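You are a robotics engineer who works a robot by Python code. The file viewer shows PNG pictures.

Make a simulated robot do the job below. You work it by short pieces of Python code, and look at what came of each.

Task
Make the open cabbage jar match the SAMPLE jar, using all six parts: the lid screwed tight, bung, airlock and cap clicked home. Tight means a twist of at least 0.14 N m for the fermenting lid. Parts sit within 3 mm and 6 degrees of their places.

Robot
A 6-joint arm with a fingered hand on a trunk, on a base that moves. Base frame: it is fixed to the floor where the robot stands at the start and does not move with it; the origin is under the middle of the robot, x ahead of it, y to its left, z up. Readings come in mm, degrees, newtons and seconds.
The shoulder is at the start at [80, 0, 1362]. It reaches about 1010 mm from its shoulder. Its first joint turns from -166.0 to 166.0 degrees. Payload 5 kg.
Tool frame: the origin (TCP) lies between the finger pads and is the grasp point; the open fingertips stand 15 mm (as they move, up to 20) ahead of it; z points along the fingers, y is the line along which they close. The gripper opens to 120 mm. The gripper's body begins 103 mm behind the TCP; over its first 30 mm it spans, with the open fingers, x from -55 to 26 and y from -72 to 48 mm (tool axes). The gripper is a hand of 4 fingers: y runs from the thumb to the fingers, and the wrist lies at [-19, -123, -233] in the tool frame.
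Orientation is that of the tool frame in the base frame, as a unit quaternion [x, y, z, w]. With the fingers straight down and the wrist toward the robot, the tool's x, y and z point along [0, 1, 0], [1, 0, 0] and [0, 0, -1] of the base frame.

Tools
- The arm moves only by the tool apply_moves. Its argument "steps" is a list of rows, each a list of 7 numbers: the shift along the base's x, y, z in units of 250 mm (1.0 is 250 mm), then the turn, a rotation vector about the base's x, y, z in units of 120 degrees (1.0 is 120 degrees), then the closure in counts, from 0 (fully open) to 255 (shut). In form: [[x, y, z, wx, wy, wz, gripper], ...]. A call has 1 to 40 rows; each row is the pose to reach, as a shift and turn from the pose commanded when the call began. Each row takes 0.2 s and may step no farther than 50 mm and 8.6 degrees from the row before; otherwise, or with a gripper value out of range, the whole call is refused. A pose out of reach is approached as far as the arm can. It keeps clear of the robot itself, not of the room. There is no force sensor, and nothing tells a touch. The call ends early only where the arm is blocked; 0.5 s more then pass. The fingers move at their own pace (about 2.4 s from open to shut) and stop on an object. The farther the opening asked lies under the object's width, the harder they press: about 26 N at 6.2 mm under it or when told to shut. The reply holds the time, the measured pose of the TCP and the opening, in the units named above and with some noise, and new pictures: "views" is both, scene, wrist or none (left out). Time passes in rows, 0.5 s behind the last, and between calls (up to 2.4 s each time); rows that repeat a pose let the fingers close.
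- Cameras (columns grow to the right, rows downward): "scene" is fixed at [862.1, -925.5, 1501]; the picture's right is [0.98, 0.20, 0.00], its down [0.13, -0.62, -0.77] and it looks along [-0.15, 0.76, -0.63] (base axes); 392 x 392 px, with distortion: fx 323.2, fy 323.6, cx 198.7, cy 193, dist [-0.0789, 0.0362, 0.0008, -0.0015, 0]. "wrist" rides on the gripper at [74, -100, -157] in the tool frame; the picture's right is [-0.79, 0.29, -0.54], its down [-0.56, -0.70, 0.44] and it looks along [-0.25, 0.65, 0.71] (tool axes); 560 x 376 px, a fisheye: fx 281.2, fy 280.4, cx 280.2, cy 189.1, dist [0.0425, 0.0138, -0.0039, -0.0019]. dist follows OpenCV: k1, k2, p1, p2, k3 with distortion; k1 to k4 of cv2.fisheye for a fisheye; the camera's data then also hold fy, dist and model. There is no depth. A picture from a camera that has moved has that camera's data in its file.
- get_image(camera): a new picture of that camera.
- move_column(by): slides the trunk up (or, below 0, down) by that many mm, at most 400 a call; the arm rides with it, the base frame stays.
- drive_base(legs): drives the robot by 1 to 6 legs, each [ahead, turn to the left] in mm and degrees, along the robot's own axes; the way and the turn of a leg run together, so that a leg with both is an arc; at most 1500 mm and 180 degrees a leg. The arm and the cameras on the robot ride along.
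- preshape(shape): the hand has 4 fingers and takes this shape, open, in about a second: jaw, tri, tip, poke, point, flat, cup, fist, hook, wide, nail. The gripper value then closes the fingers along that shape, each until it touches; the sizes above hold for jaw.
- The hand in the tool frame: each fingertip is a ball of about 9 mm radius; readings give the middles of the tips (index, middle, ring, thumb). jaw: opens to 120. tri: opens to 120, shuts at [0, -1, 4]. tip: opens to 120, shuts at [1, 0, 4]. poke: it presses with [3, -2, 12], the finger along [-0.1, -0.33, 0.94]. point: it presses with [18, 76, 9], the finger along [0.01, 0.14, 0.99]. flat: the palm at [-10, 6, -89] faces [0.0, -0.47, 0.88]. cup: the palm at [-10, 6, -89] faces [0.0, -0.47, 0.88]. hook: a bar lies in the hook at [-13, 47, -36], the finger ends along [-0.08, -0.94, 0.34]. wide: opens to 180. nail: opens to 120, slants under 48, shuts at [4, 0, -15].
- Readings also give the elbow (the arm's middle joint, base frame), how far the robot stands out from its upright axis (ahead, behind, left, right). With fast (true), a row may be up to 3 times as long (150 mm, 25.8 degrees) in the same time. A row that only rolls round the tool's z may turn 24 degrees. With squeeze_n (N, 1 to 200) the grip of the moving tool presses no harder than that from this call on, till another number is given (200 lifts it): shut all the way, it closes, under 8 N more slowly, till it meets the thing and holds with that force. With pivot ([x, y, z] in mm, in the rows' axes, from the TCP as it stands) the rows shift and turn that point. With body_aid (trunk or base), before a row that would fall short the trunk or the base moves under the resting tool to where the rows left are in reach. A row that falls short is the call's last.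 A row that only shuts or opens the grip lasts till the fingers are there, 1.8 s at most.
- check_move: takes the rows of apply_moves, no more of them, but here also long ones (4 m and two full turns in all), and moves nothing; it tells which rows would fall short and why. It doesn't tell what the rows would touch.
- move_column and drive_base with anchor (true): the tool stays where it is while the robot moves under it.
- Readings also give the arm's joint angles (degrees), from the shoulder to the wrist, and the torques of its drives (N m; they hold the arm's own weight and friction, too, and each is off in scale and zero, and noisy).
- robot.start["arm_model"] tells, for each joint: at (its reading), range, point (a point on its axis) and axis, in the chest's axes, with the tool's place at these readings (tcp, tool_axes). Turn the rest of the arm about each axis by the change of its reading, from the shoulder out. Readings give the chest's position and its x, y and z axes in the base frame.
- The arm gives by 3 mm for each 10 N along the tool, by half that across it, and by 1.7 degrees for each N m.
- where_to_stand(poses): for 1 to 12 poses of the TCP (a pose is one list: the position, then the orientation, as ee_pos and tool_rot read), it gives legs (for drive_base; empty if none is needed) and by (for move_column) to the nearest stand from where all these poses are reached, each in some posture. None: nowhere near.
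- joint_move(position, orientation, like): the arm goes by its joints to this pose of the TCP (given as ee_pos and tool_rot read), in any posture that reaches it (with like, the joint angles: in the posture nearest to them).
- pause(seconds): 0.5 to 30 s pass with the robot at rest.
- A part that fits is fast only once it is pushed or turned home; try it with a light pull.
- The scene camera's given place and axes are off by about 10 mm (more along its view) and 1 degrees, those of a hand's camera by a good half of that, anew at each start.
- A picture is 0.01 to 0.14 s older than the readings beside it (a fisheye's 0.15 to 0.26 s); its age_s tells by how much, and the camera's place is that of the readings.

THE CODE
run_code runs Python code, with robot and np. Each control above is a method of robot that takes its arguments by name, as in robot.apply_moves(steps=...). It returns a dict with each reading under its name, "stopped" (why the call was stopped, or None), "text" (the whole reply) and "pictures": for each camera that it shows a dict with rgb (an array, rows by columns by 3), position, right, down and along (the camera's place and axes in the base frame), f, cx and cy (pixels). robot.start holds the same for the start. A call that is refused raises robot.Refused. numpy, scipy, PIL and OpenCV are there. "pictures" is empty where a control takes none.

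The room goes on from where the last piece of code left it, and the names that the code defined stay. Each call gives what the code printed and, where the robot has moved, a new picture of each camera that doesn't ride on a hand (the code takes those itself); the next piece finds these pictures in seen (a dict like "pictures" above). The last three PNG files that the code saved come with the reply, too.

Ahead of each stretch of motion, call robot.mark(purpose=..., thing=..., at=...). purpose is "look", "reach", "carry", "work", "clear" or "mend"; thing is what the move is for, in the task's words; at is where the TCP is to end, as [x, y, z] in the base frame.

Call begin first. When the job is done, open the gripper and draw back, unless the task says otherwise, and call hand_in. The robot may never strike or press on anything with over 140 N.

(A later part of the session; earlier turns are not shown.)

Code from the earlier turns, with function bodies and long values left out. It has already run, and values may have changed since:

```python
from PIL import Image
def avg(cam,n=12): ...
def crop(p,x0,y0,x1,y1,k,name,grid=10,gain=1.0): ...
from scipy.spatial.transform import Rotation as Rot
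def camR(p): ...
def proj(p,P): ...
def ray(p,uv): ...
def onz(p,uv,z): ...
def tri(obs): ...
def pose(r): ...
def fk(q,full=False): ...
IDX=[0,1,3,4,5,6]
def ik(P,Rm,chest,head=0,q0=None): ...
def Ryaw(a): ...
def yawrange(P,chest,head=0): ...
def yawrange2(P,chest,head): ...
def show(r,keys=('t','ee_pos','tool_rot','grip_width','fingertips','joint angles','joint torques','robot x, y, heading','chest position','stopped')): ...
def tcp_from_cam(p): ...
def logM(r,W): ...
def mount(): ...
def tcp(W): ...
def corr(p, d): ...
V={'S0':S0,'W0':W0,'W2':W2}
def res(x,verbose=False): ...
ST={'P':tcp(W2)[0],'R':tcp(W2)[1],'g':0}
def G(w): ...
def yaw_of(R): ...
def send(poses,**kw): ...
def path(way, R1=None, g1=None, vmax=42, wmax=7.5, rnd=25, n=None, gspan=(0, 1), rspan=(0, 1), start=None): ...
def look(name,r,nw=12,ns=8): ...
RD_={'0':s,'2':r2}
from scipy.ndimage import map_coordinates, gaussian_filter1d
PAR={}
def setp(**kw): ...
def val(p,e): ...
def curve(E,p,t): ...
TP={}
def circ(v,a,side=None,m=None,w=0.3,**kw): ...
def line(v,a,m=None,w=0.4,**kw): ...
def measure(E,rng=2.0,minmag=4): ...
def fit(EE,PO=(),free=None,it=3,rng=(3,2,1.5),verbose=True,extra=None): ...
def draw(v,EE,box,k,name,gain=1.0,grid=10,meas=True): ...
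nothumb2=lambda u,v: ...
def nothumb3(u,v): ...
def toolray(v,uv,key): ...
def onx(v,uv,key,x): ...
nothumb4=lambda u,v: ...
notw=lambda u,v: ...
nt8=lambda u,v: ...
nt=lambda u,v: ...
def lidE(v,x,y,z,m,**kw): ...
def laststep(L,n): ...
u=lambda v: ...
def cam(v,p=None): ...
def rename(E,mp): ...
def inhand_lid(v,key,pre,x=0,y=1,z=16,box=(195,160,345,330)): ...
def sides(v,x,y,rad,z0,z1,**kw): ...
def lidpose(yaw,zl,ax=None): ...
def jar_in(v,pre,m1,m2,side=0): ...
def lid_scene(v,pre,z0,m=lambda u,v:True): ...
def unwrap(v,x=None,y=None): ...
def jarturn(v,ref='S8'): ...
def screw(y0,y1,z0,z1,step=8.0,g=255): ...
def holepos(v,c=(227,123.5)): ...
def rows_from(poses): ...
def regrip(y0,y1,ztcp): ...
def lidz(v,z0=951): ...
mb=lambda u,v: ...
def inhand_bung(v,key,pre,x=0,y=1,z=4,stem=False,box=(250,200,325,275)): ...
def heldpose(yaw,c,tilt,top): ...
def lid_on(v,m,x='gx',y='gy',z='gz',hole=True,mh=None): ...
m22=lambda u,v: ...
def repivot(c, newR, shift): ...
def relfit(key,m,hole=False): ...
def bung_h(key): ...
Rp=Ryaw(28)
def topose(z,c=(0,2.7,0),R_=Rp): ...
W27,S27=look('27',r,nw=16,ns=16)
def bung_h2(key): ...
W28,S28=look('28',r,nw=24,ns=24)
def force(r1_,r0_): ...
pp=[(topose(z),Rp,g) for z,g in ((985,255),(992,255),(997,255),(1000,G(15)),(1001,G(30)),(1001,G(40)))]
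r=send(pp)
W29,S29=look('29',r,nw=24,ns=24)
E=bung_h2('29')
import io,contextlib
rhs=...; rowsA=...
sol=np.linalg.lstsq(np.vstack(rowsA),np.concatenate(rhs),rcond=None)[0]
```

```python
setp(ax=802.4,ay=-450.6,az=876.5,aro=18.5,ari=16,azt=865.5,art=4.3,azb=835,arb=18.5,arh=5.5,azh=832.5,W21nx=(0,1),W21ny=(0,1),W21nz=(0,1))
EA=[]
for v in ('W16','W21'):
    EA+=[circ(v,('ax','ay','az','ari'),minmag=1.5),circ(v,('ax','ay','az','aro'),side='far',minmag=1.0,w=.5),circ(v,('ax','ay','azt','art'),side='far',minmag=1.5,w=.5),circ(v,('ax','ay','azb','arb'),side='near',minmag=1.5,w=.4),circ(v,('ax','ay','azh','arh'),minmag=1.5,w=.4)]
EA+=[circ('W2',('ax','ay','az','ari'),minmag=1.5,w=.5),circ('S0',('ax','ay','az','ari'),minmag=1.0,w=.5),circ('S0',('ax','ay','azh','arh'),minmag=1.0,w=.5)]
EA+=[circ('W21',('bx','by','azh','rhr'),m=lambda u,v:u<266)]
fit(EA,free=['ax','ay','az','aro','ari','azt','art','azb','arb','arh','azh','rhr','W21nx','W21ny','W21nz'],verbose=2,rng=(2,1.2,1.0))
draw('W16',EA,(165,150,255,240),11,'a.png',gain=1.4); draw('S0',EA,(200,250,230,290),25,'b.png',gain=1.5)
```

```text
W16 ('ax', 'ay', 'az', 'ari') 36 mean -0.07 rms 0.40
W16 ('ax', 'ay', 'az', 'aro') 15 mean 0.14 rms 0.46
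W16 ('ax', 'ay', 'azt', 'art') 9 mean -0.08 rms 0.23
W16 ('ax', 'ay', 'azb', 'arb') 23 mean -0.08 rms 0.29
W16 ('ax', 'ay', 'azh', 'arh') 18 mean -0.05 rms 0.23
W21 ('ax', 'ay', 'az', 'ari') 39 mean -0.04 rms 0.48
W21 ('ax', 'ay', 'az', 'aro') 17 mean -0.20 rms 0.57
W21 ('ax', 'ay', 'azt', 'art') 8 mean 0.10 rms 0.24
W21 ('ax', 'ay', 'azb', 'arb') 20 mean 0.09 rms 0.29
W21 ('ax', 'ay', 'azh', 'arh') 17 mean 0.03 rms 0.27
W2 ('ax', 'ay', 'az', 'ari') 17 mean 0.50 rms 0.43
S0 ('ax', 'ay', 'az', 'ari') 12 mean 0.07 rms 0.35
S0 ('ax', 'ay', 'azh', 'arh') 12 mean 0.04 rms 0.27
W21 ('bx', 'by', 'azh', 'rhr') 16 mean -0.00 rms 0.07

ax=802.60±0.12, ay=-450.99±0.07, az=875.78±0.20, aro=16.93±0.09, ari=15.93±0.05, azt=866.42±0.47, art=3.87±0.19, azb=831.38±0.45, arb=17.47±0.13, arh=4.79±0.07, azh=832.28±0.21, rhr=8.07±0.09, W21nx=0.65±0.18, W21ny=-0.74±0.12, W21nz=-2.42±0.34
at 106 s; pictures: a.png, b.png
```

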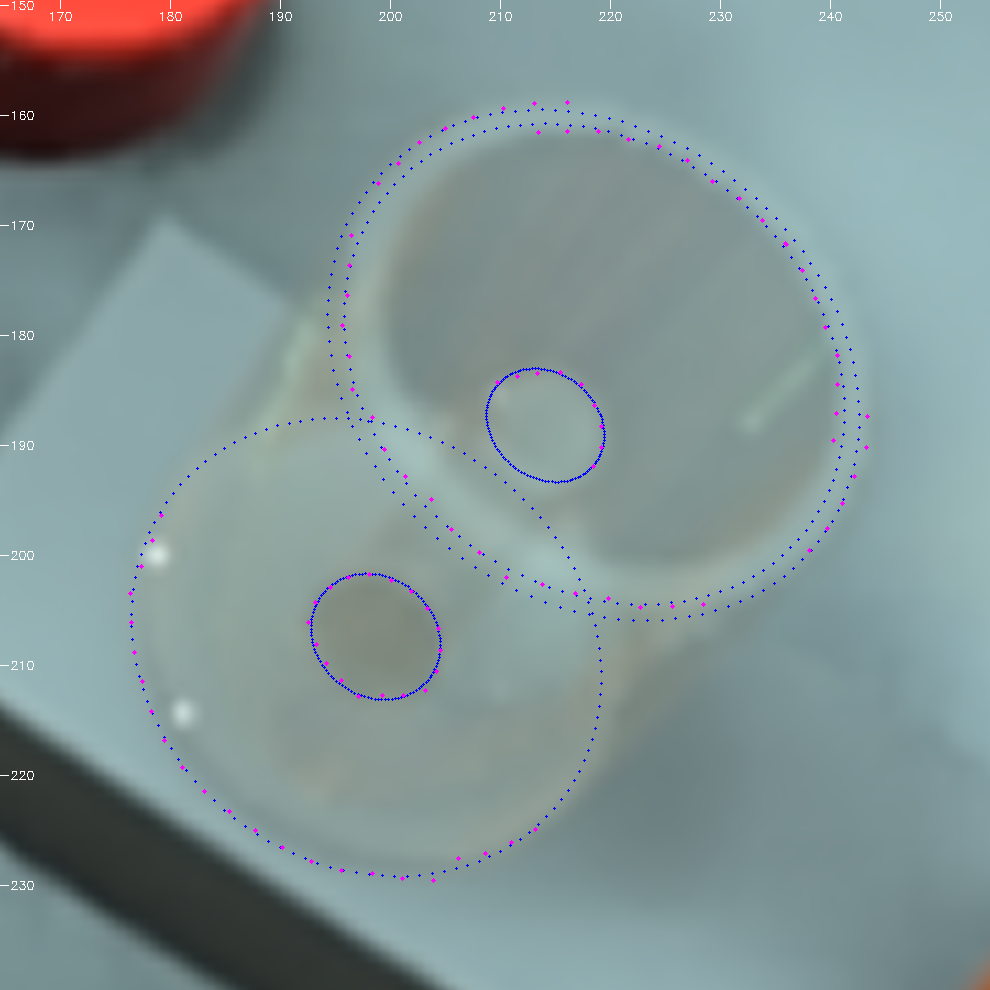

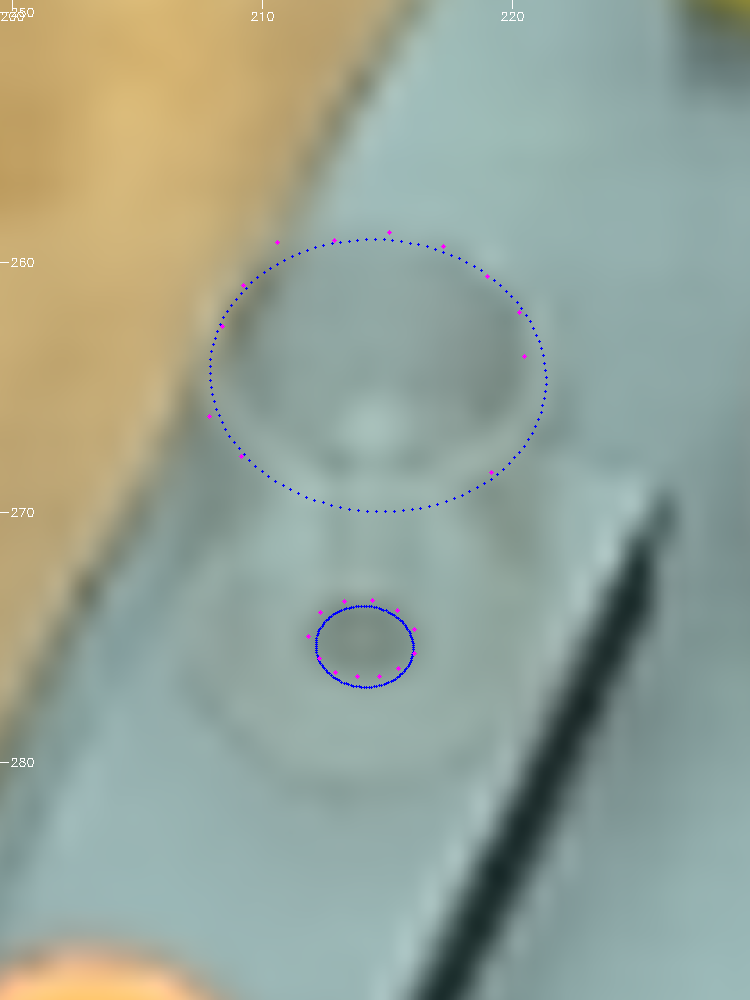

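```python
setp(az=877.5,ari=14.5,aro=16.7)
EA2=[]
for v in ('W16','W21'):
    EA2+=[circ(v,('ax','ay','az','ari'),minmag=1.5),circ(v,('ax','ay','az','aro'),minmag=1.0,w=.5)]
fit(EA2+[E for E in EA if E['a'][2] in('azh','azt','azb')],free=['ax','ay','az','aro','ari','azt','art','azb','arb','arh','azh','W21nx','W21ny','W21nz'],verbose=1,rng=(1.0,0.8,0.8))
draw('W16',EA2,(165,150,255,240),11,'c.png',gain=1.4)
robot.mark(purpose='reach',thing='airlock',at=[800,-449,862])
Ra=Ryaw(-14)
Pa=np.array([802.3,-450.0,862])-Ra.apply([-0.5,2.5,0])
P0=ST['P']
pp=path([(P0[0],P0[1]-40,1015),(Pa[0],Pa[1],965),Pa],Ra,G(56),vmax=44,rnd=[20,55],gspan=(0.1,0.6),rspan=(0,0.8)); pp.append(pp[-1])
print(len(pp))
r=send(pp); show(r)
W30,S30=look('30',r,nw=24,ns=12); TP['30']=tcp(W30)
crop(W30,225,165,355,305,8,'b.png',gain=1.2)
```

```text
ax=802.52±0.13, ay=-451.12±0.06, az=877.84±0.20, aro=16.68±0.05, ari=14.32±0.03, azt=866.38±0.50, art=3.84±0.20, azb=831.35±0.44, arb=17.45±0.13, arh=4.79±0.07, azh=832.18±0.19, W21nx=0.83±0.15, W21ny=-0.94±0.08, W21nz=-3.02±0.25
20
t 110.3
ee_pos [799.6, -448.7, 860.6]
tool_rot [0.787, 0.617, 0.0, 0.0]
grip_width 55.4
fingertips [[11.9, 37.2, 5.4], [-10.9, 37.2, 4.6], [-32.8, -8.2, -66.0], [0.1, -38.1, 2.9]]
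joint angles [-19.3, 7.1, 0.0, 86.9, 8.3, -57.9, -13.7]
joint torques [-1.34, 16.54, -0.23, 8.31, 0.24, 0.94, 0.02]
robot x, y, heading [229.1, -195.0, -44.8]
chest position [231.3, -196.0, 1507.9]
stopped None
tcp(cam) [ 798.4 -448.   860.7] cmd [ 800.  -448.9  862. ] rot err [0.05 0.09 0.08] yaw -13.9
at 110 s; pictures: scene, c.png, b.png
```

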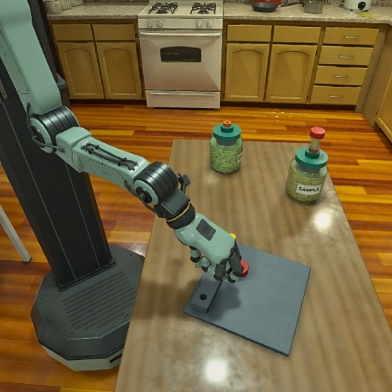

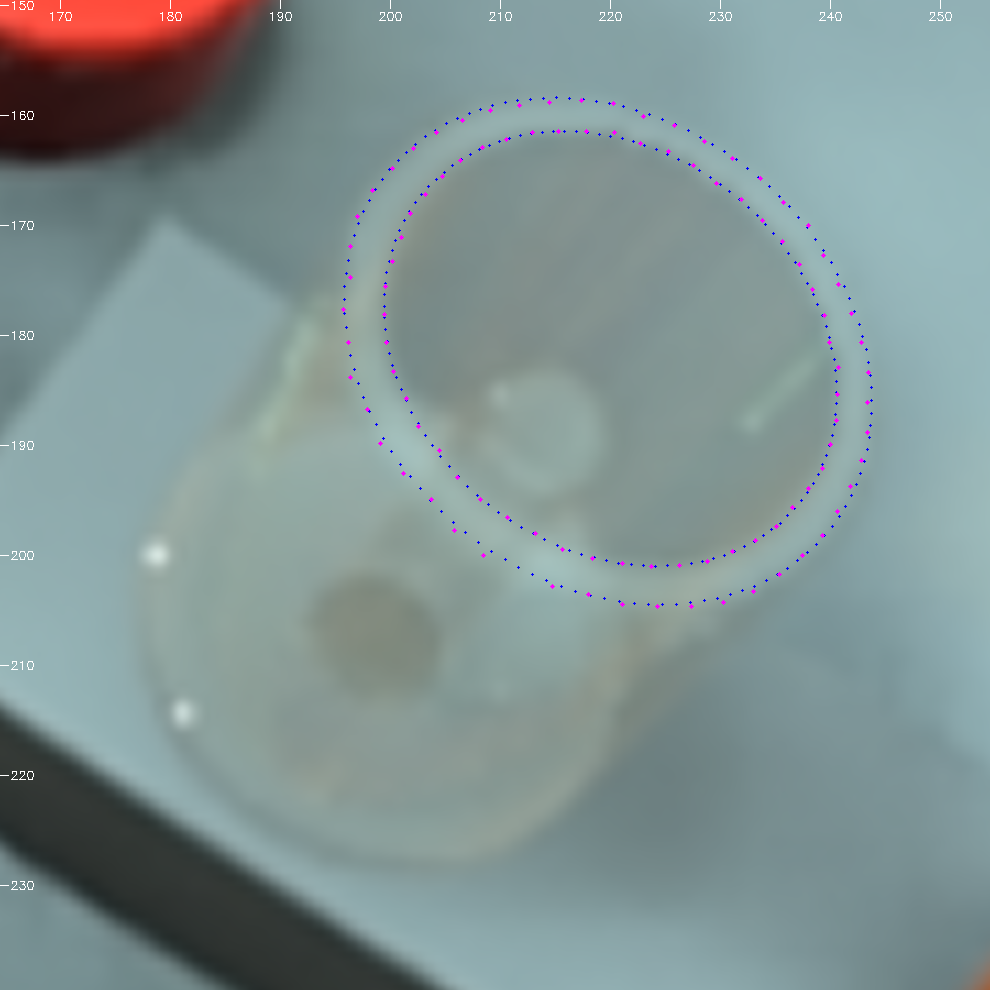

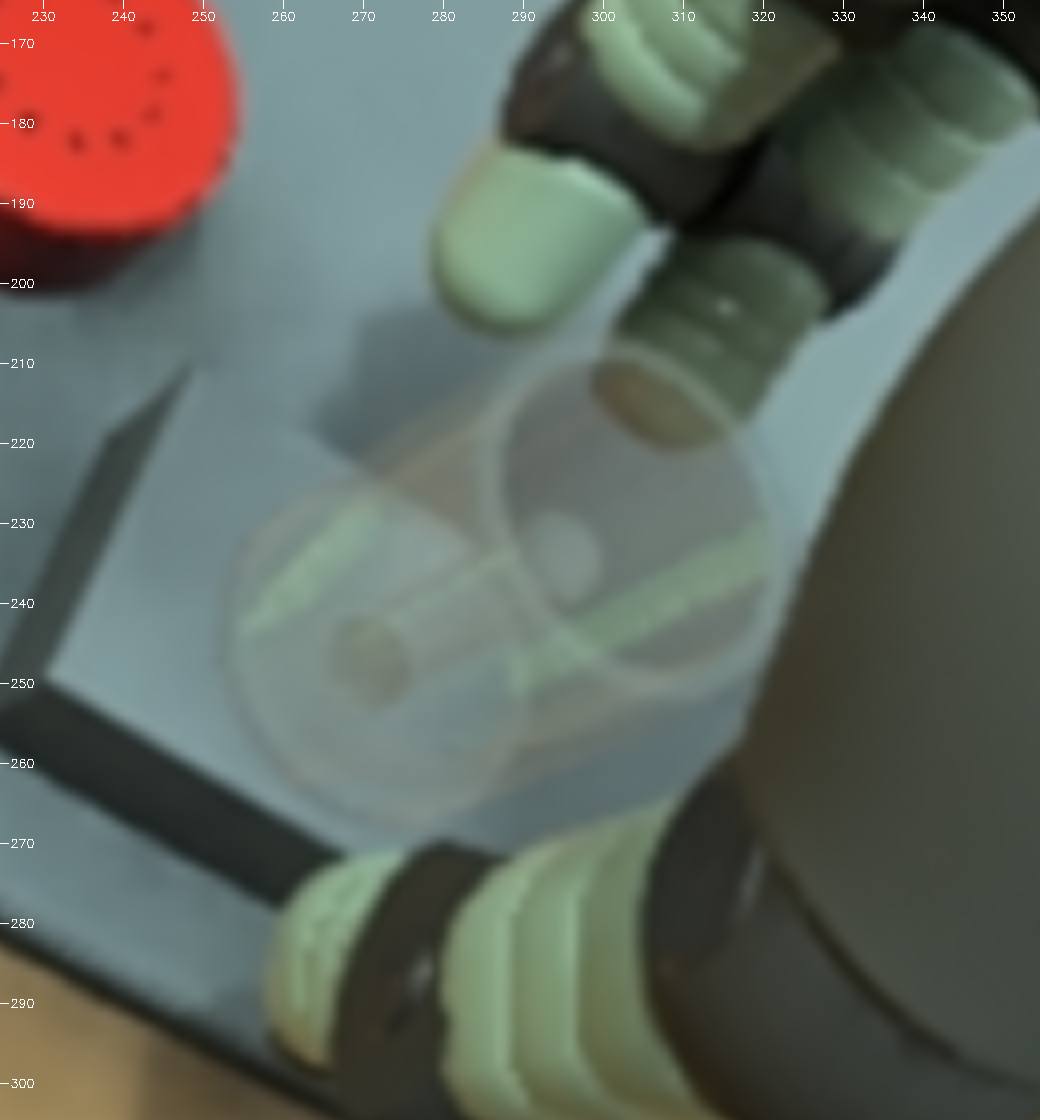

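```python
setp(aH=45.6,aT=11.5)
def inhand_air(key,pre,x,y,z,free=('x','y','z','tx','ty'),more=(),m=lambda u,v:True,rng=(2.5,1.2,0.9),t=(0,0),box=(240,195,340,285)):
    setp(**{pre+'x':x,pre+'y':y,pre+'z':z,pre+'tx':(t[0],5),pre+'ty':(t[1],5)})
    v='W'+key+'t'; V[v]=V['W'+key]
    kw=dict(tool=key,tilt=(pre+'tx',pre+'ty',pre+'z')); a=(pre+'x',pre+'y')
    E=[circ(v,a+(pre+'z','ari'),minmag=1.5,m=m,**kw),circ(v,a+(pre+'z+aT','art'),side='far',minmag=1.5,w=.5,m=m,**kw),
       circ(v,a+(pre+'z+aH','arb'),side='near',minmag=1.0,w=.4,m=m,**kw)]
    fit(E,free=[pre+k for k in free]+list(more),verbose=2,rng=rng,it=len(rng))
    draw(v,E,box,10,'a.png',gain=1.3); return E
Pt,Rt=TP['30']; print(Rt.inv().apply(np.array([PAR['ax'],PAR['ay'],PAR['az']])-Pt))
setp(arb=17)
E=inhand_air('30','a30',-1.6,4.5,-17,free=('x','y'),more=('aH','aT','arb'),rng=(1.5,1.2,.9))
E=inhand_air('30','a30',PAR['a30x'],PAR['a30y'],-17,rng=(1.2,.9))
```

```text
[ -2.02763602   4.75723458 -17.15071498]
W30t ('a30x', 'a30y', 'a30z', 'ari') 25 mean -0.09 rms 0.52
W30t ('a30x', 'a30y', 'a30z+aT', 'art') 0 
W30t ('a30x', 'a30y', 'a30z+aH', 'arb') 20 mean 0.01 rms 0.24

a30x=-1.21±0.11, a30y=4.05±0.10, aH=45.94±0.54, aT=10.27±30.00, arb=17.70±0.26
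W30t ('a30x', 'a30y', 'a30z', 'ari') 23 mean 0.03 rms 0.41
W30t ('a30x', 'a30y', 'a30z+aT', 'art') 0 
W30t ('a30x', 'a30y', 'a30z+aH', 'arb') 20 mean 0.01 rms 0.22

a30x=-0.61±0.27, a30y=3.24±0.38, a30z=-17.85±0.48, a30tx=-0.74±0.28, a30ty=-0.34±0.25
at 110 s; pictures: a.png
```

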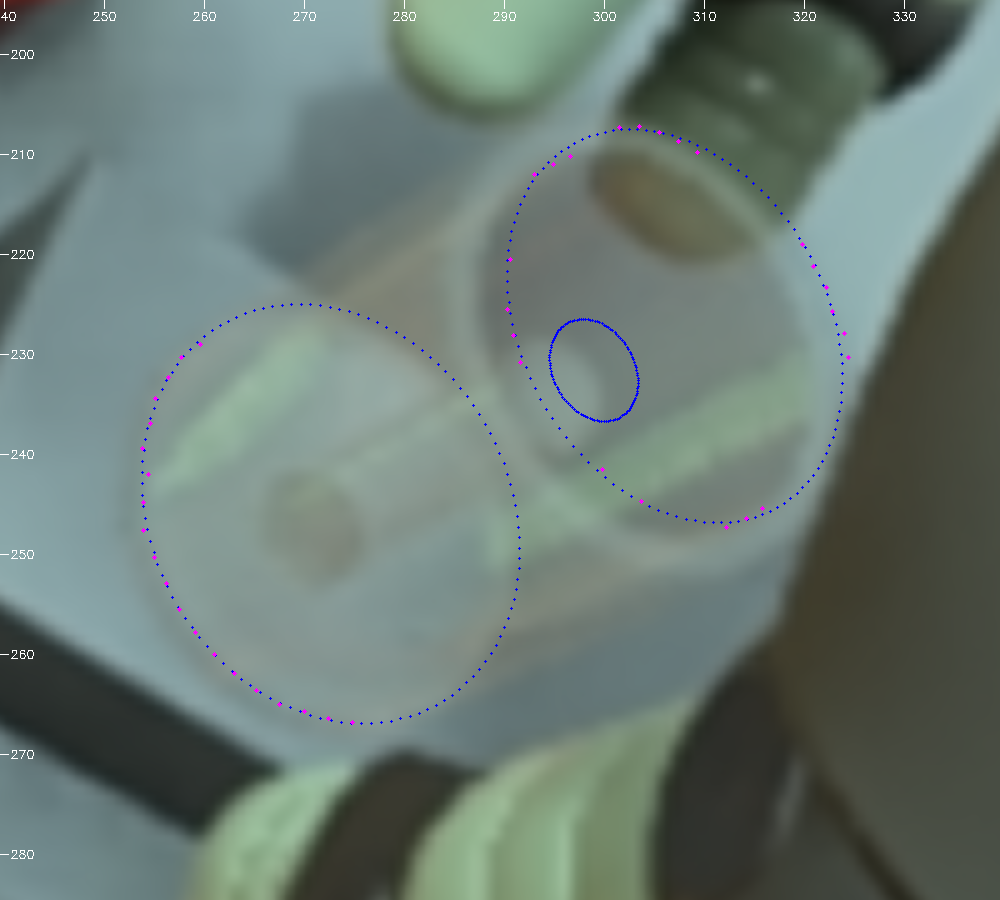

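```python
_measure=measure
def measure(E,rng=2.0,minmag=4):
    if not E.get('pol'): return _measure(E,rng,minmag)
    C=cam(E['v']); im=V[E['v']]['rgb']; im=im@np.array(E.get('ch',[.3,.4,.3]))
    t=np.linspace(0,2*np.pi,200,endpoint=False); uv=proj(C,curve(E,PAR,t)); L=np.linalg.norm(np.diff(uv,axis=0),axis=1).sum()
    t=np.linspace(0,2*np.pi,int(np.clip(L/2,12,50)),endpoint=False)
    Q=curve(E,PAR,t); uv=proj(C,Q); tg_=proj(C,curve(E,PAR,t+1e-3))-uv; tg_/=np.linalg.norm(tg_,axis=1)[:,None]; nr=np.c_[tg_[:,1],-tg_[:,0]]
    nr*=np.sign(((uv-uv.mean(0))*nr).sum(1))[:,None]
    ok=np.ones(len(t),bool)
    if E['side']:
        c=Q.mean(0); d=(C['position']-c)[:2]; d/=np.linalg.norm(d); rad=(Q-c)[:,:2]; cs=rad@d/np.linalg.norm(rad,axis=1)
        ok&= cs>0.15 if E['side']=='near' else cs<0.1
    if E['m']: ok&=np.array([bool(E['m'](*u)) for u in uv])
    ss=np.arange(-rng-1,rng+1.01,0.125); out=[]
    for i in np.where(ok)[0]:
        xs=uv[i,0]+ss*nr[i,0]; ys=uv[i,1]+ss*nr[i,1]
        pr=np.mean([map_coordinates(im,[ys+o_*tg_[i,1],xs+o_*tg_[i,0]],order=1) for o_ in (-1,0,1)],0)
        g=E['pol']*gaussian_filter1d(pr,3.5,order=1,mode='nearest')*8
        gi=g[8:-8]; j=np.argmax(gi)
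        if j==0 or j==len(gi)-1 or gi[j]<minmag: continue
        d=0.5*(gi[j-1]-gi[j+1])/(gi[j-1]-2*gi[j]+gi[j+1]-1e-9)
        out.append((t[i],*(uv[i]+nr[i]*(ss[8+j]+d*0.125)),*nr[i]))
    E['meas']=np.array(out).reshape(-1,5)
def inhand_air(key,pre,x,y,z,free=('x','y','z','tx','ty'),more=(),m=lambda u,v:True,rng=(3.5,1.5,1.0),t=(0,0),box=(240,195,340,285),hole=False,bottom=True):
    setp(**{pre+'x':x,pre+'y':y,pre+'z':z,pre+'tx':(t[0],5),pre+'ty':(t[1],5)})
    v='W'+key+'t'; V[v]=V['W'+key]
    kw=dict(tool=key,tilt=(pre+'tx',pre+'ty',pre+'z')); a=(pre+'x',pre+'y')
    E=[circ(v,a+(pre+'z','ari'),minmag=1.0,m=m,pol=1,**kw),circ(v,a+(pre+'z+aT','art'),side='far',minmag=1.0,w=.4,m=m,pol=-1,**kw)]
    if bottom: E+=[circ(v,a+(pre+'z+aH','arb'),side='near',minmag=0.8,w=.4,m=m,pol=-1,**kw)]
    if hole: E+=[circ(v,a+(pre+'z+aH','arh'),minmag=0.8,w=.3,m=m,pol=1,**kw)]
    fit(E,free=[pre+k for k in free]+list(more),verbose=2,rng=rng,it=len(rng))
    draw(v,E,box,10,'a.png',gain=1.3); return E
setp(aH=45.6,aT=11.5,arb=17)
E=inhand_air('30','a30',-0.6,2.8,-15.8,free=('x','y','z'),more=('aT','arb'),hole=True)
E=inhand_air('30','a30',PAR['a30x'],PAR['a30y'],PAR['a30z'],hole=True,rng=(1.2,1))
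```

```text
W30t ('a30x', 'a30y', 'a30z', 'ari') 50 mean 0.01 rms 0.26
W30t ('a30x', 'a30y', 'a30z+aT', 'art') 7 mean -0.00 rms 0.13
W30t ('a30x', 'a30y', 'a30z+aH', 'arb') 18 mean -0.05 rms 0.43
W30t ('a30x', 'a30y', 'a30z+aH', 'arh') 16 mean 0.02 rms 0.22

a30x=-0.77±0.19, a30y=3.30±0.27, a30z=-14.14±0.36, aT=11.22±0.23, arb=15.60±0.15
W30t ('a30x', 'a30y', 'a30z', 'ari') 50 mean 0.03 rms 0.25
W30t ('a30x', 'a30y', 'a30z+aT', 'art') 7 mean 0.00 rms 0.13
W30t ('a30x', 'a30y', 'a30z+aH', 'arb') 18 mean -0.06 rms 0.43
W30t ('a30x', 'a30y', 'a30z+aH', 'arh') 16 mean 0.02 rms 0.22

a30x=-0.71±0.17, a30y=3.26±0.24, a30z=-14.20±0.32, a30tx=0.00±0.14, a30ty=-0.13±0.14
at 110 s; pictures: a.png
```

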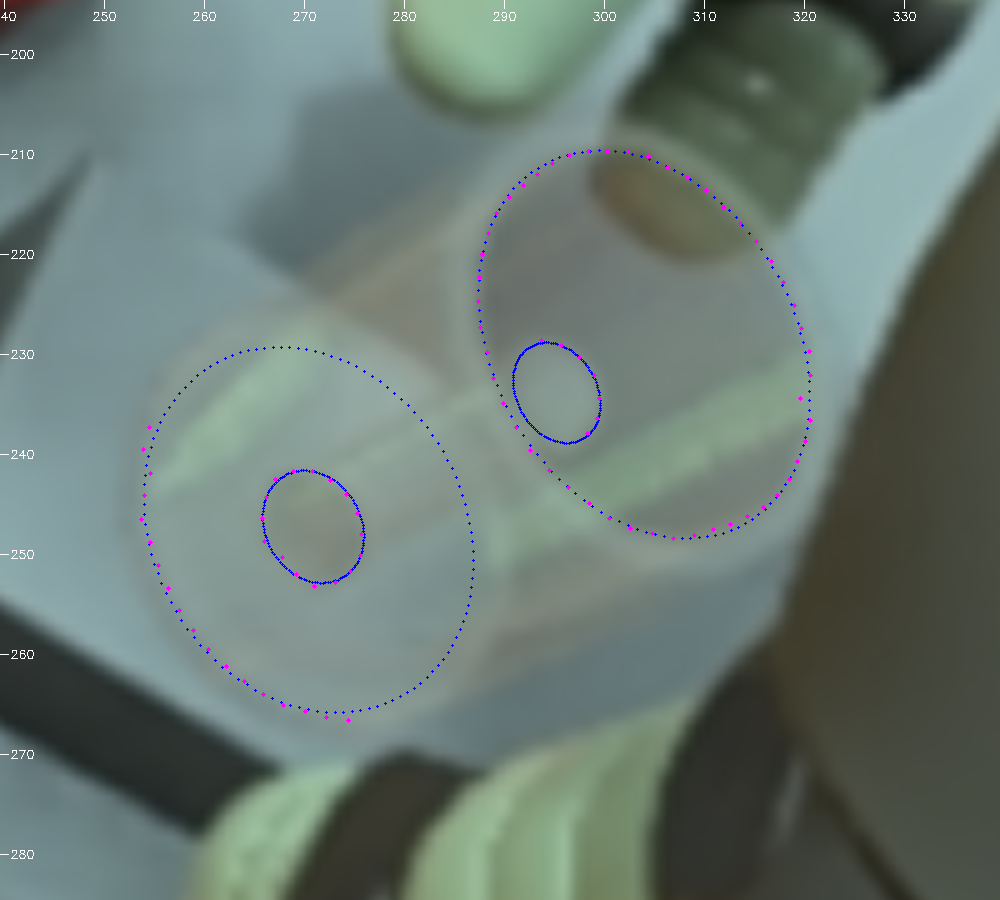

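```python
Pa=ST['P']+Ra.apply([0.7,0,0])
r=send([(Pa,Ra,G(46)),(Pa,Ra,255),(Pa,Ra,255),(Pa,Ra,255)],squeeze_n=20); show(r)
W31,S31=look('31',r,nw=24,ns=4); TP['31']=tcp(W31)
mt=lambda u,v: not(u>262 and v>252) and not (u>303 and v>247)
E=inhand_air('31','a31',-1.2,3.3,-14.2,hole=True,m=mt)
crop(W31,225,165,355,305,8,'b.png',gain=1.2)
```

```text
t 112.9
ee_pos [800.3, -447.5, 862.8]
tool_rot [0.787, 0.617, 0.0, 0.001]
grip_width 26.6
fingertips [[11.6, 21.0, 5.6], [-12.0, 23.4, 4.6], [-32.5, -6.7, -74.8], [-0.2, -22.7, 3.1]]
joint angles [-19.4, 7.0, 0.0, 87.0, 8.2, -57.9, -13.6]
joint torques [-0.26, 16.18, -0.29, 8.03, 0.19, 0.56, -0.13]
robot x, y, heading [229.1, -195.0, -44.8]
chest position [231.3, -196.1, 1507.9]
stopped None
tcp(cam) [ 800.5 -448.2  862.1] cmd [ 800.2 -448.2  862. ] rot err [-0.07  0.    0.1 ] yaw -13.9
W31t ('a31x', 'a31y', 'a31z', 'ari') 32 mean 0.09 rms 0.29
W31t ('a31x', 'a31y', 'a31z+aT', 'art') 7 mean -0.18 rms 0.09
W31t ('a31x', 'a31y', 'a31z+aH', 'arb') 11 mean -0.13 rms 0.49
W31t ('a31x', 'a31y', 'a31z+aH', 'arh') 13 mean -0.19 rms 0.24

a31x=-1.68±0.23, a31y=1.51±0.42, a31z=-18.51±0.51, a31tx=-1.29±0.19, a31ty=1.31±0.16
at 113 s; pictures: scene, a.png, b.png
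```

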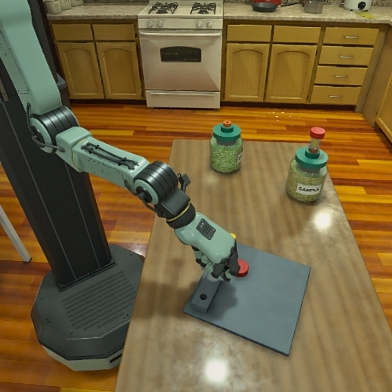

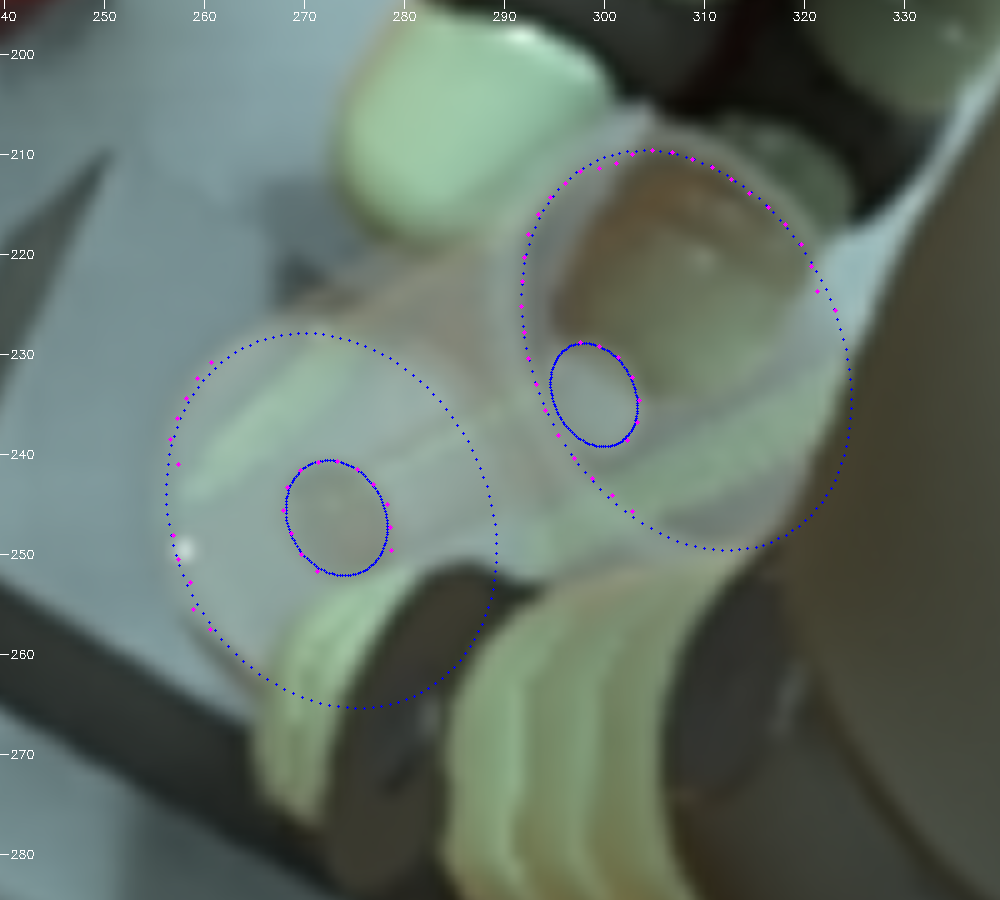

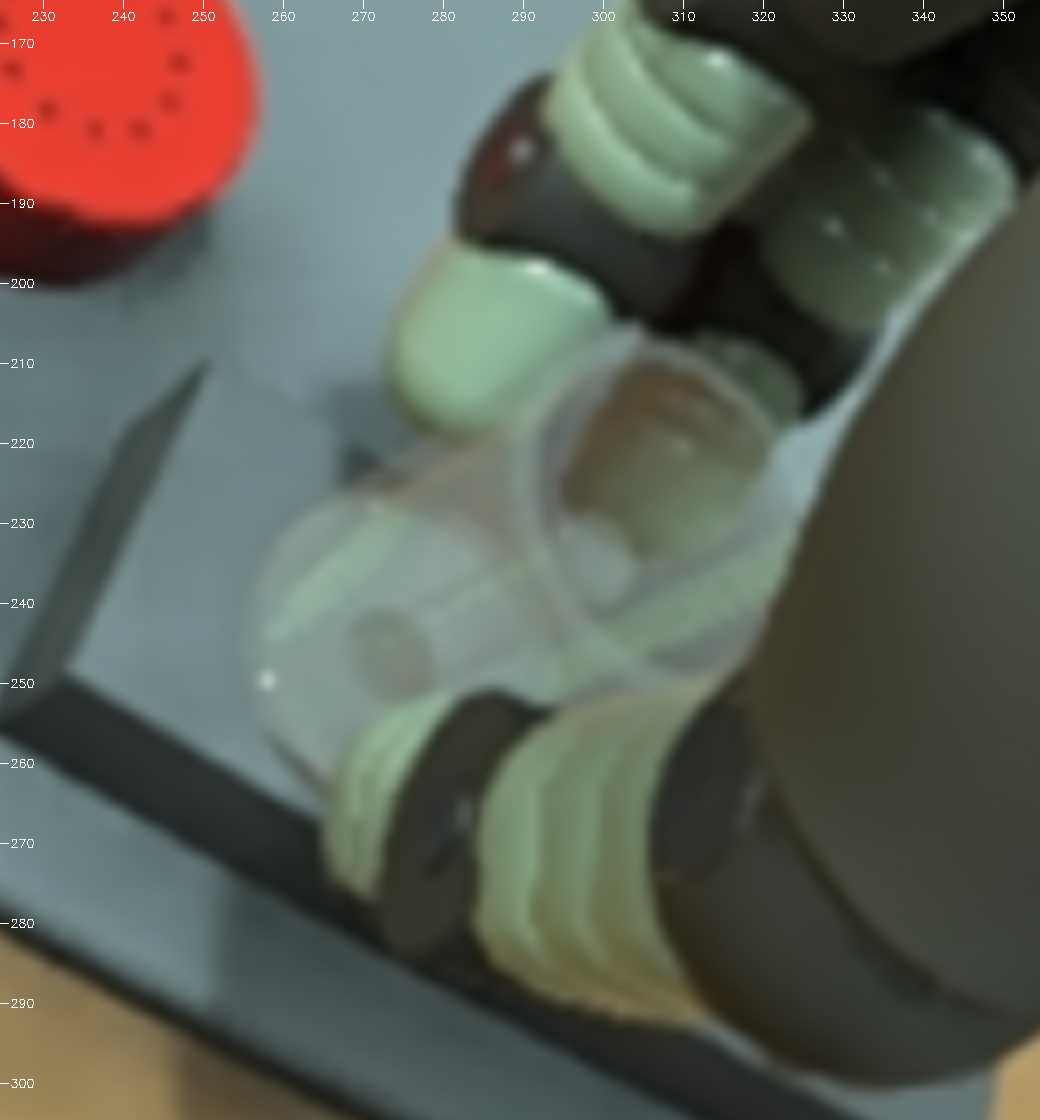

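```python
robot.mark(purpose='carry',thing='airlock',at=[759,66,1005])
Ph,Rh=heldpose(28,[0.3,1.8,28],(-1.0,1.2),(761.8,67.9,977+27))
P0=ST['P']
pp=path([(P0[0],P0[1],990),(Ph[0],Ph[1]-35,1052),Ph],Rh,255,vmax=40,rnd=[65,35],rspan=(0.12,0.85)); pp+=[pp[-1]]*2
print(len(pp)); print(robot.check_move(steps=rows_from(pp))['text'])
r=send(pp); show(r)
W32,S32=look('32',r,nw=32,ns=32); TP['32']=tcp(W32)
crop(W32,185,175,345,335,6.5,'b.png',gain=1.3)
crop(S32,207,92,247,137,22,'c.png',grid=5,gain=1.2)
```

```text
24
every row is in reach
fingertips at the last pose, as now bent (base frame): [[774.0, 89.0, 1026.0], [786.0, 68.0, 1027.0], [770.0, 38.0, 1108.0], [740.0, 57.0, 1029.0]]
t 117.8
ee_pos [759.4, 68.1, 1032.4]
tool_rot [0.516, 0.857, -0.014, 0.003]
grip_width 27.4
fingertips [[11.3, 22.1, 3.4], [-12.0, 23.4, 4.6], [-33.2, -5.0, -78.6], [-0.2, -22.7, 3.1]]
joint angles [-78.7, 14.8, 0.0, 106.3, -4.5, -85.5, 4.6]
joint torques [0.23, 19.82, -0.5, 7.14, -0.23, 0.77, -0.15]
robot x, y, heading [229.1, -195.0, -44.8]
chest position [231.3, -195.9, 1507.9]
stopped None
tcp(cam) [ 759.2   67.6 1031.3] cmd [ 760.5   67.5 1032. ] rot err [ 0.02  0.14 -0.13] yaw 27.9
at 118 s; pictures: scene, b.png, c.png
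```

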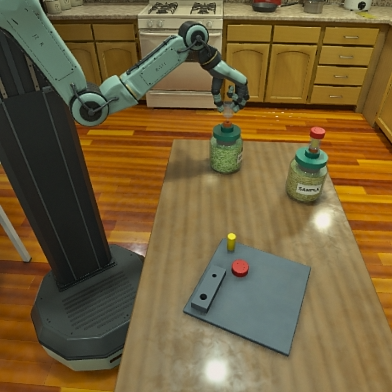

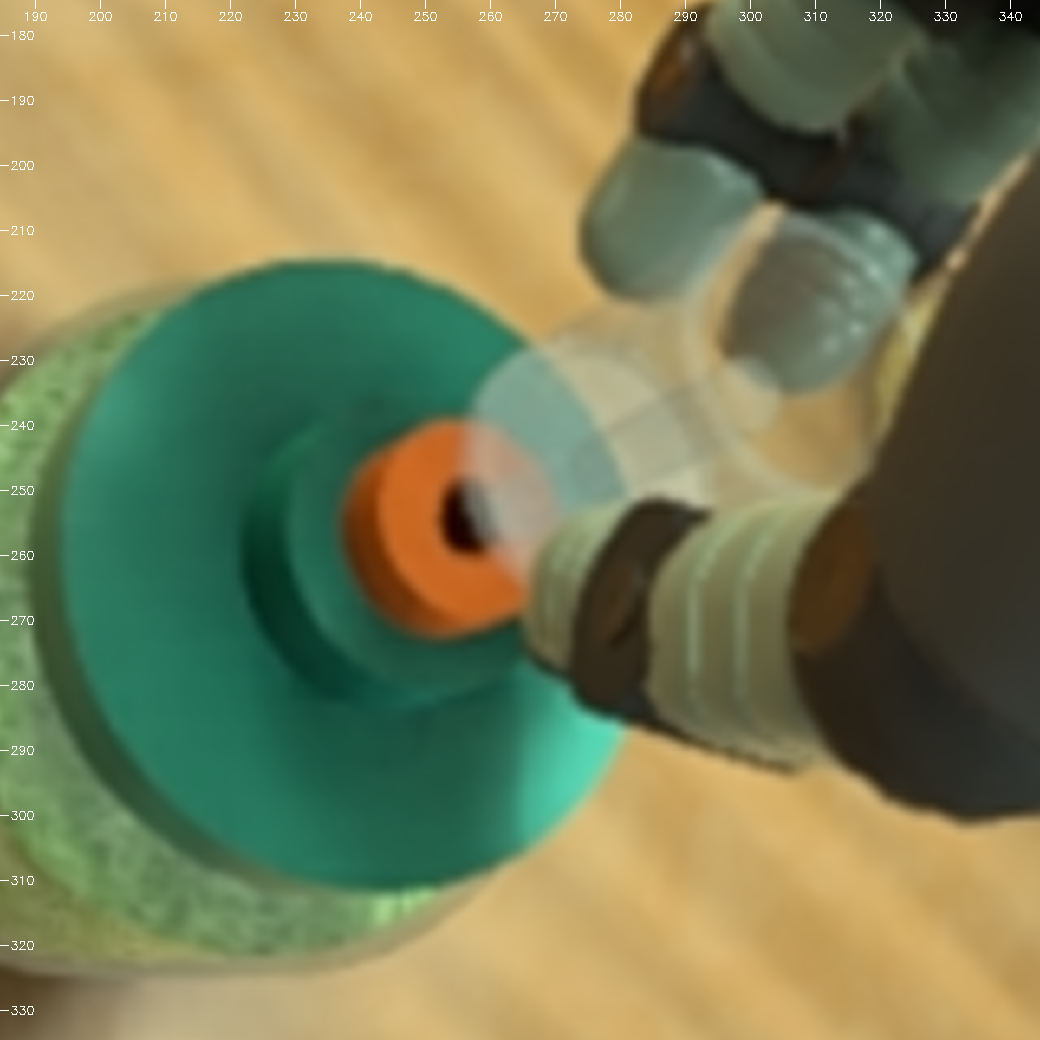

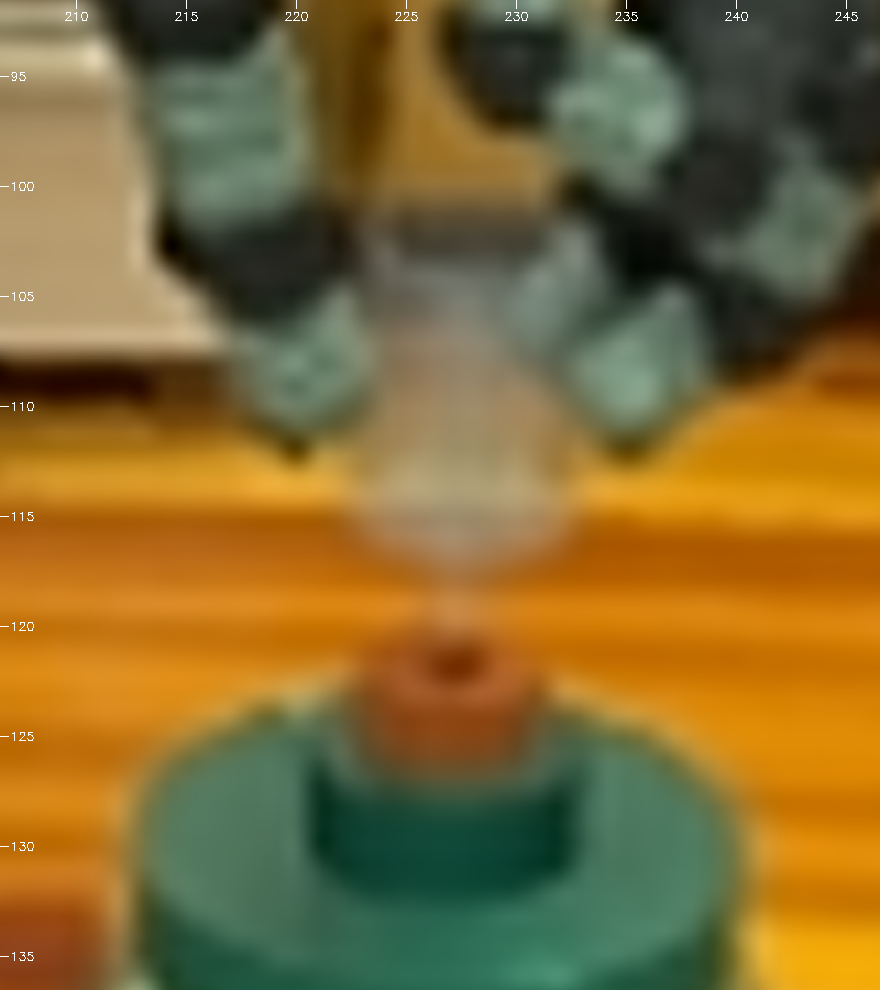

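```python
def air_rows(S,rows,ref='S16',x0=221,x1=235):
    d=S['rgb'][...,2]-V[ref]['rgb'][...,2]
    for y in rows:
        p=d[y,x0:x1]; w=np.clip(p-0.15*p.max(),0,None); print(y,np.round(p).astype(int),round((w*np.arange(x0,x1)).sum()/w.sum(),2))
air_rows(S32,range(112,121))
print('axis px',proj(cam('S32'),[[PAR['gx'],PAR['gy'],z] for z in (964.6,977,985,1003,1048)]).round(2))
m32=lambda u,v: not(u>254 and 222<v<290)
Pt,Rt,E=relfit('32',m32)
setp(ox=PAR['gx'],oy=PAR['gy'],oz=977)
Eb=[circ('W32',('ox','oy','oz','br'),m=lambda u,v:u<255 or (v>266 and u<262)),circ('W32',('ox','oy','oz-bh','br'),side='near',w=.35),circ('W32',('ox','oy','oz-0.8','brh'),w=.6,m=lambda u,v:u<256)]
fit(Eb,free=['ox','oy'],verbose=2)
key='32'; pre='a32'; v='W32t'; V[v]=W32
setp(a32x=-1.7,a32y=1.5,a32z=-17.5,a32tx=(-1,5),a32ty=(1.3,5),arb=16.7,aH=45)
kw=dict(tool=key,tilt=(pre+'tx',pre+'ty',pre+'z')); a=(pre+'x',pre+'y')
B=[0,0,1.]
Ea=[circ(v,a+(pre+'z','ari'),minmag=1.5,m=lambda u,v:(u<306 and v>228) or (u>304 and v<219),pol=1,ch=B,**kw),
    circ(v,a+(pre+'z+aT','art'),side='far',minmag=1.5,w=.4,pol=-1,ch=B,**kw),
    circ(v,a+(pre+'z+aH','arb'),side='near',minmag=1.5,w=.3,m=lambda u,v:u<265,pol=-1,ch=B,**kw)]
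for z in (-19,-17.5,-16):
    PAR['a32z']=z
    fit(Ea,free=['a32x','a32y','a32tx','a32ty'],verbose=2 if z==-17.5 else False,rng=(2.5,1.5,1))
    c=np.array([PAR['a32x'],PAR['a32y'],z]); ax=Rot.from_rotvec(np.radians([PAR['a32tx'],PAR['a32ty'],0])).apply([0,0,1])
    Q=[Pt+Rt.apply(c+ax*d) for d in (0,45,63)]
    print(z,c.round(1),round(PAR['a32tx'],1),round(PAR['a32ty'],1),np.round(Q,1).tolist(),proj(cam('S32'),Q).round(2).tolist())
draw(v,Ea,(240,195,340,285),10,'a.png',gain=1.2); draw('W32',Eb+E,(215,225,285,295),12,'b.png',gain=1.2)
```

```text
112 [47 53 56 68 79 86 86 86 80 81 65 51 52 29] 227.28
113 [42 46 48 70 87 89 89 89 84 87 66 45 44 36] 227.38
114 [25 36 53 69 79 82 80 80 79 78 67 47 33 23] 227.39
115 [ 6 24 54 72 80 85 89 87 86 85 74 58 27  8] 227.58
116 [ 8 16 35 57 70 81 90 84 77 73 62 38  9  0] 227.53
117 [ 5  9 15 26 38 54 67 65 54 41 28 14  2  0] 227.52
118 [ 3  4  6 10 18 32 48 42 28 16  8  3  0  0] 227.36
119 [ 2  3  5 10 19 28 43 35 22 13  5  2  1  1] 227.18
120 [ 1  3  7 12 13 24 42 34 24 13  6  2  0  0] 227.27
axis px [[226.72 125.12]
 [226.9  121.86]
 [227.02 119.73]
 [227.29 114.87]
 [227.97 102.29]]
W32 ('gx', 'gy', 'gz', 'lr') 37 mean -0.02 rms 0.13
W32 ('gx', 'gy', 'gz+lzb-lz', 'lrb') 17 mean -0.11 rms 0.29
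W32 ('gx', 'gy', 'gz', 'lrb') 20 mean 0.25 rms 0.29

W32nx=-0.86±0.14, W32ny=0.32±0.07, W32nz=2.08±0.32
W32 ('ox', 'oy', 'oz', 'br') 20 mean 0.08 rms 0.36
W32 ('ox', 'oy', 'oz-bh', 'br') 20 mean 0.21 rms 0.22
W32 ('ox', 'oy', 'oz-0.8', 'brh') 7 mean -0.13 rms 0.47

ox=761.79±0.08, oy=67.39±0.09
-19 [ -2.1   1.1 -19. ] 0.4 1.1 [[760.4, 67.1, 1052.4], [759.3, 66.5, 1007.4], [758.9, 66.2, 989.4]] [[227.69, 101.02], [226.67, 113.71], [226.28, 118.61]]
W32t ('a32x', 'a32y', 'a32z', 'ari') 17 mean -0.25 rms 0.31
W32t ('a32x', 'a32y', 'a32z+aT', 'art') 7 mean -0.64 rms 0.25
W32t ('a32x', 'a32y', 'a32z+aH', 'arb') 16 mean -0.18 rms 0.35

a32x=-2.70±0.18, a32y=2.14±0.09, a32tx=0.63±0.30, a32ty=1.26±0.30
-17.5 [ -2.7   2.1 -17.5] 0.6 1.3 [[761.6, 67.0, 1050.9], [760.3, 66.5, 1005.9], [759.8, 66.2, 987.9]] [[228.04, 101.5], [226.95, 114.15], [226.53, 119.04]]
-16 [ -3.2   3.2 -16. ] 1.1 1.3 [[762.7, 67.0, 1049.4], [761.1, 66.3, 1004.4], [760.4, 66.0, 986.4]] [[228.35, 101.95], [227.14, 114.6], [226.68, 119.48]]
at 118 s; pictures: a.png, b.png
```

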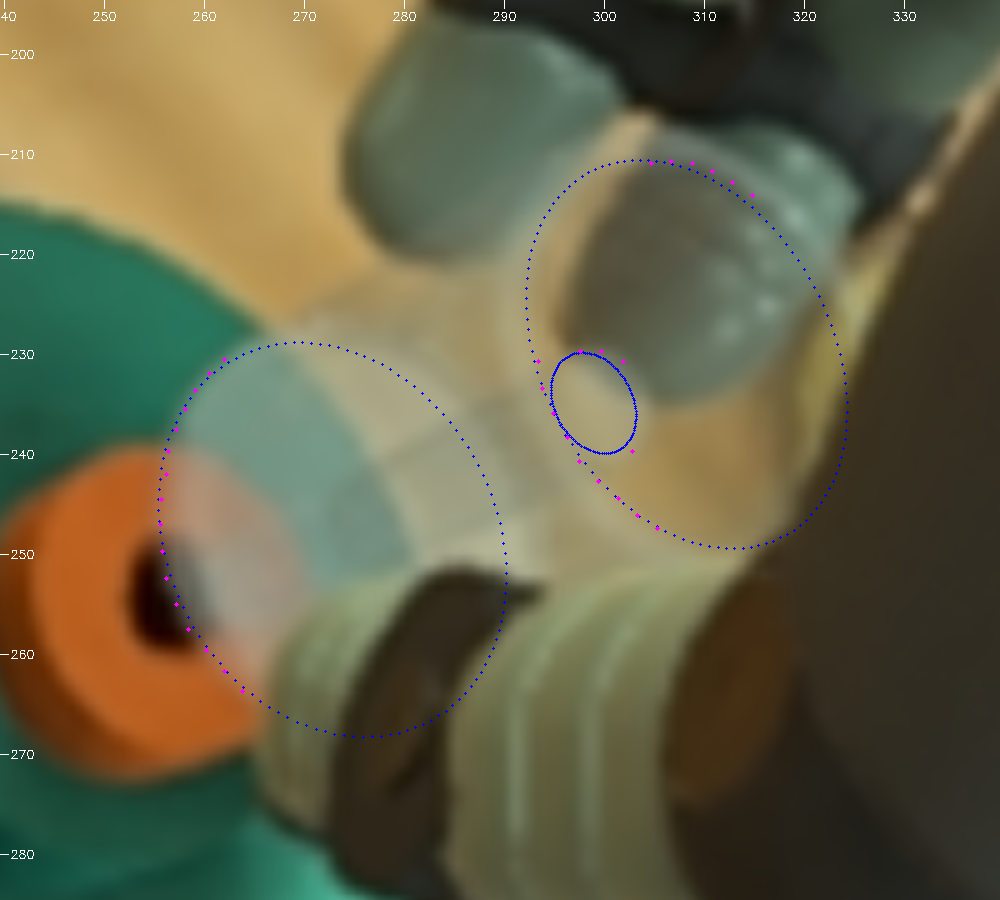

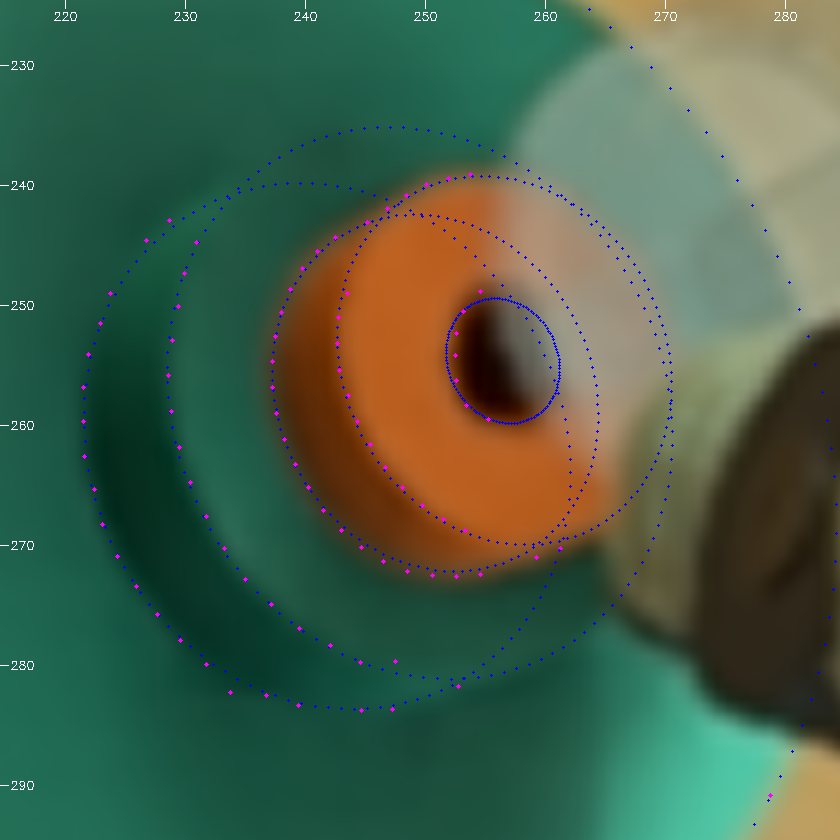

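```python
robot.mark(purpose='work',thing='airlock',at=[760,69,1004])
Rn=Ryaw(28)*Rot.from_rotvec(np.radians([-0.1,1.2,0])).inv()
Pn,_=repivot(np.array([-1.5,2,46]),Rn,(-0.45,1.2,0))
pp=[(Pn-[0,0,d],Rn,255) for d in (2,5.5,9,12.5,16,18)]
r=send(pp); show(r); print('force',force(r,RD_['32']))
W33,S33=look('33',r,nw=24,ns=24); TP['33']=tcp(W33)
crop(W33,215,185,345,305,8,'b.png',gain=1.3)
crop(S33,207,92,247,137,22,'c.png',grid=5,gain=1.2)
```

```text
t 119.3
ee_pos [758.2, 69.5, 1012.9]
tool_rot [0.515, 0.857, -0.007, 0.01]
grip_width 27.4
fingertips [[11.3, 22.1, 3.4], [-12.0, 23.4, 4.6], [-33.2, -5.0, -78.6], [-0.2, -22.7, 3.1]]
joint angles [-79.1, 13.2, 0.0, 105.0, -5.0, -81.7, 5.1]
joint torques [-0.95, 18.94, 0.03, 7.79, -0.28, 0.87, -0.03]
robot x, y, heading [229.1, -195.0, -44.8]
chest position [231.4, -195.9, 1507.9]
stopped None
force [ 1.1 -0.8 -0.7]
tcp(cam) [ 760.1   68.8 1014. ] cmd [ 759.4   68.4 1014. ] rot err [-0.25 -0.01 -0.01] yaw 28.0
at 119 s; pictures: scene, b.png, c.png
```

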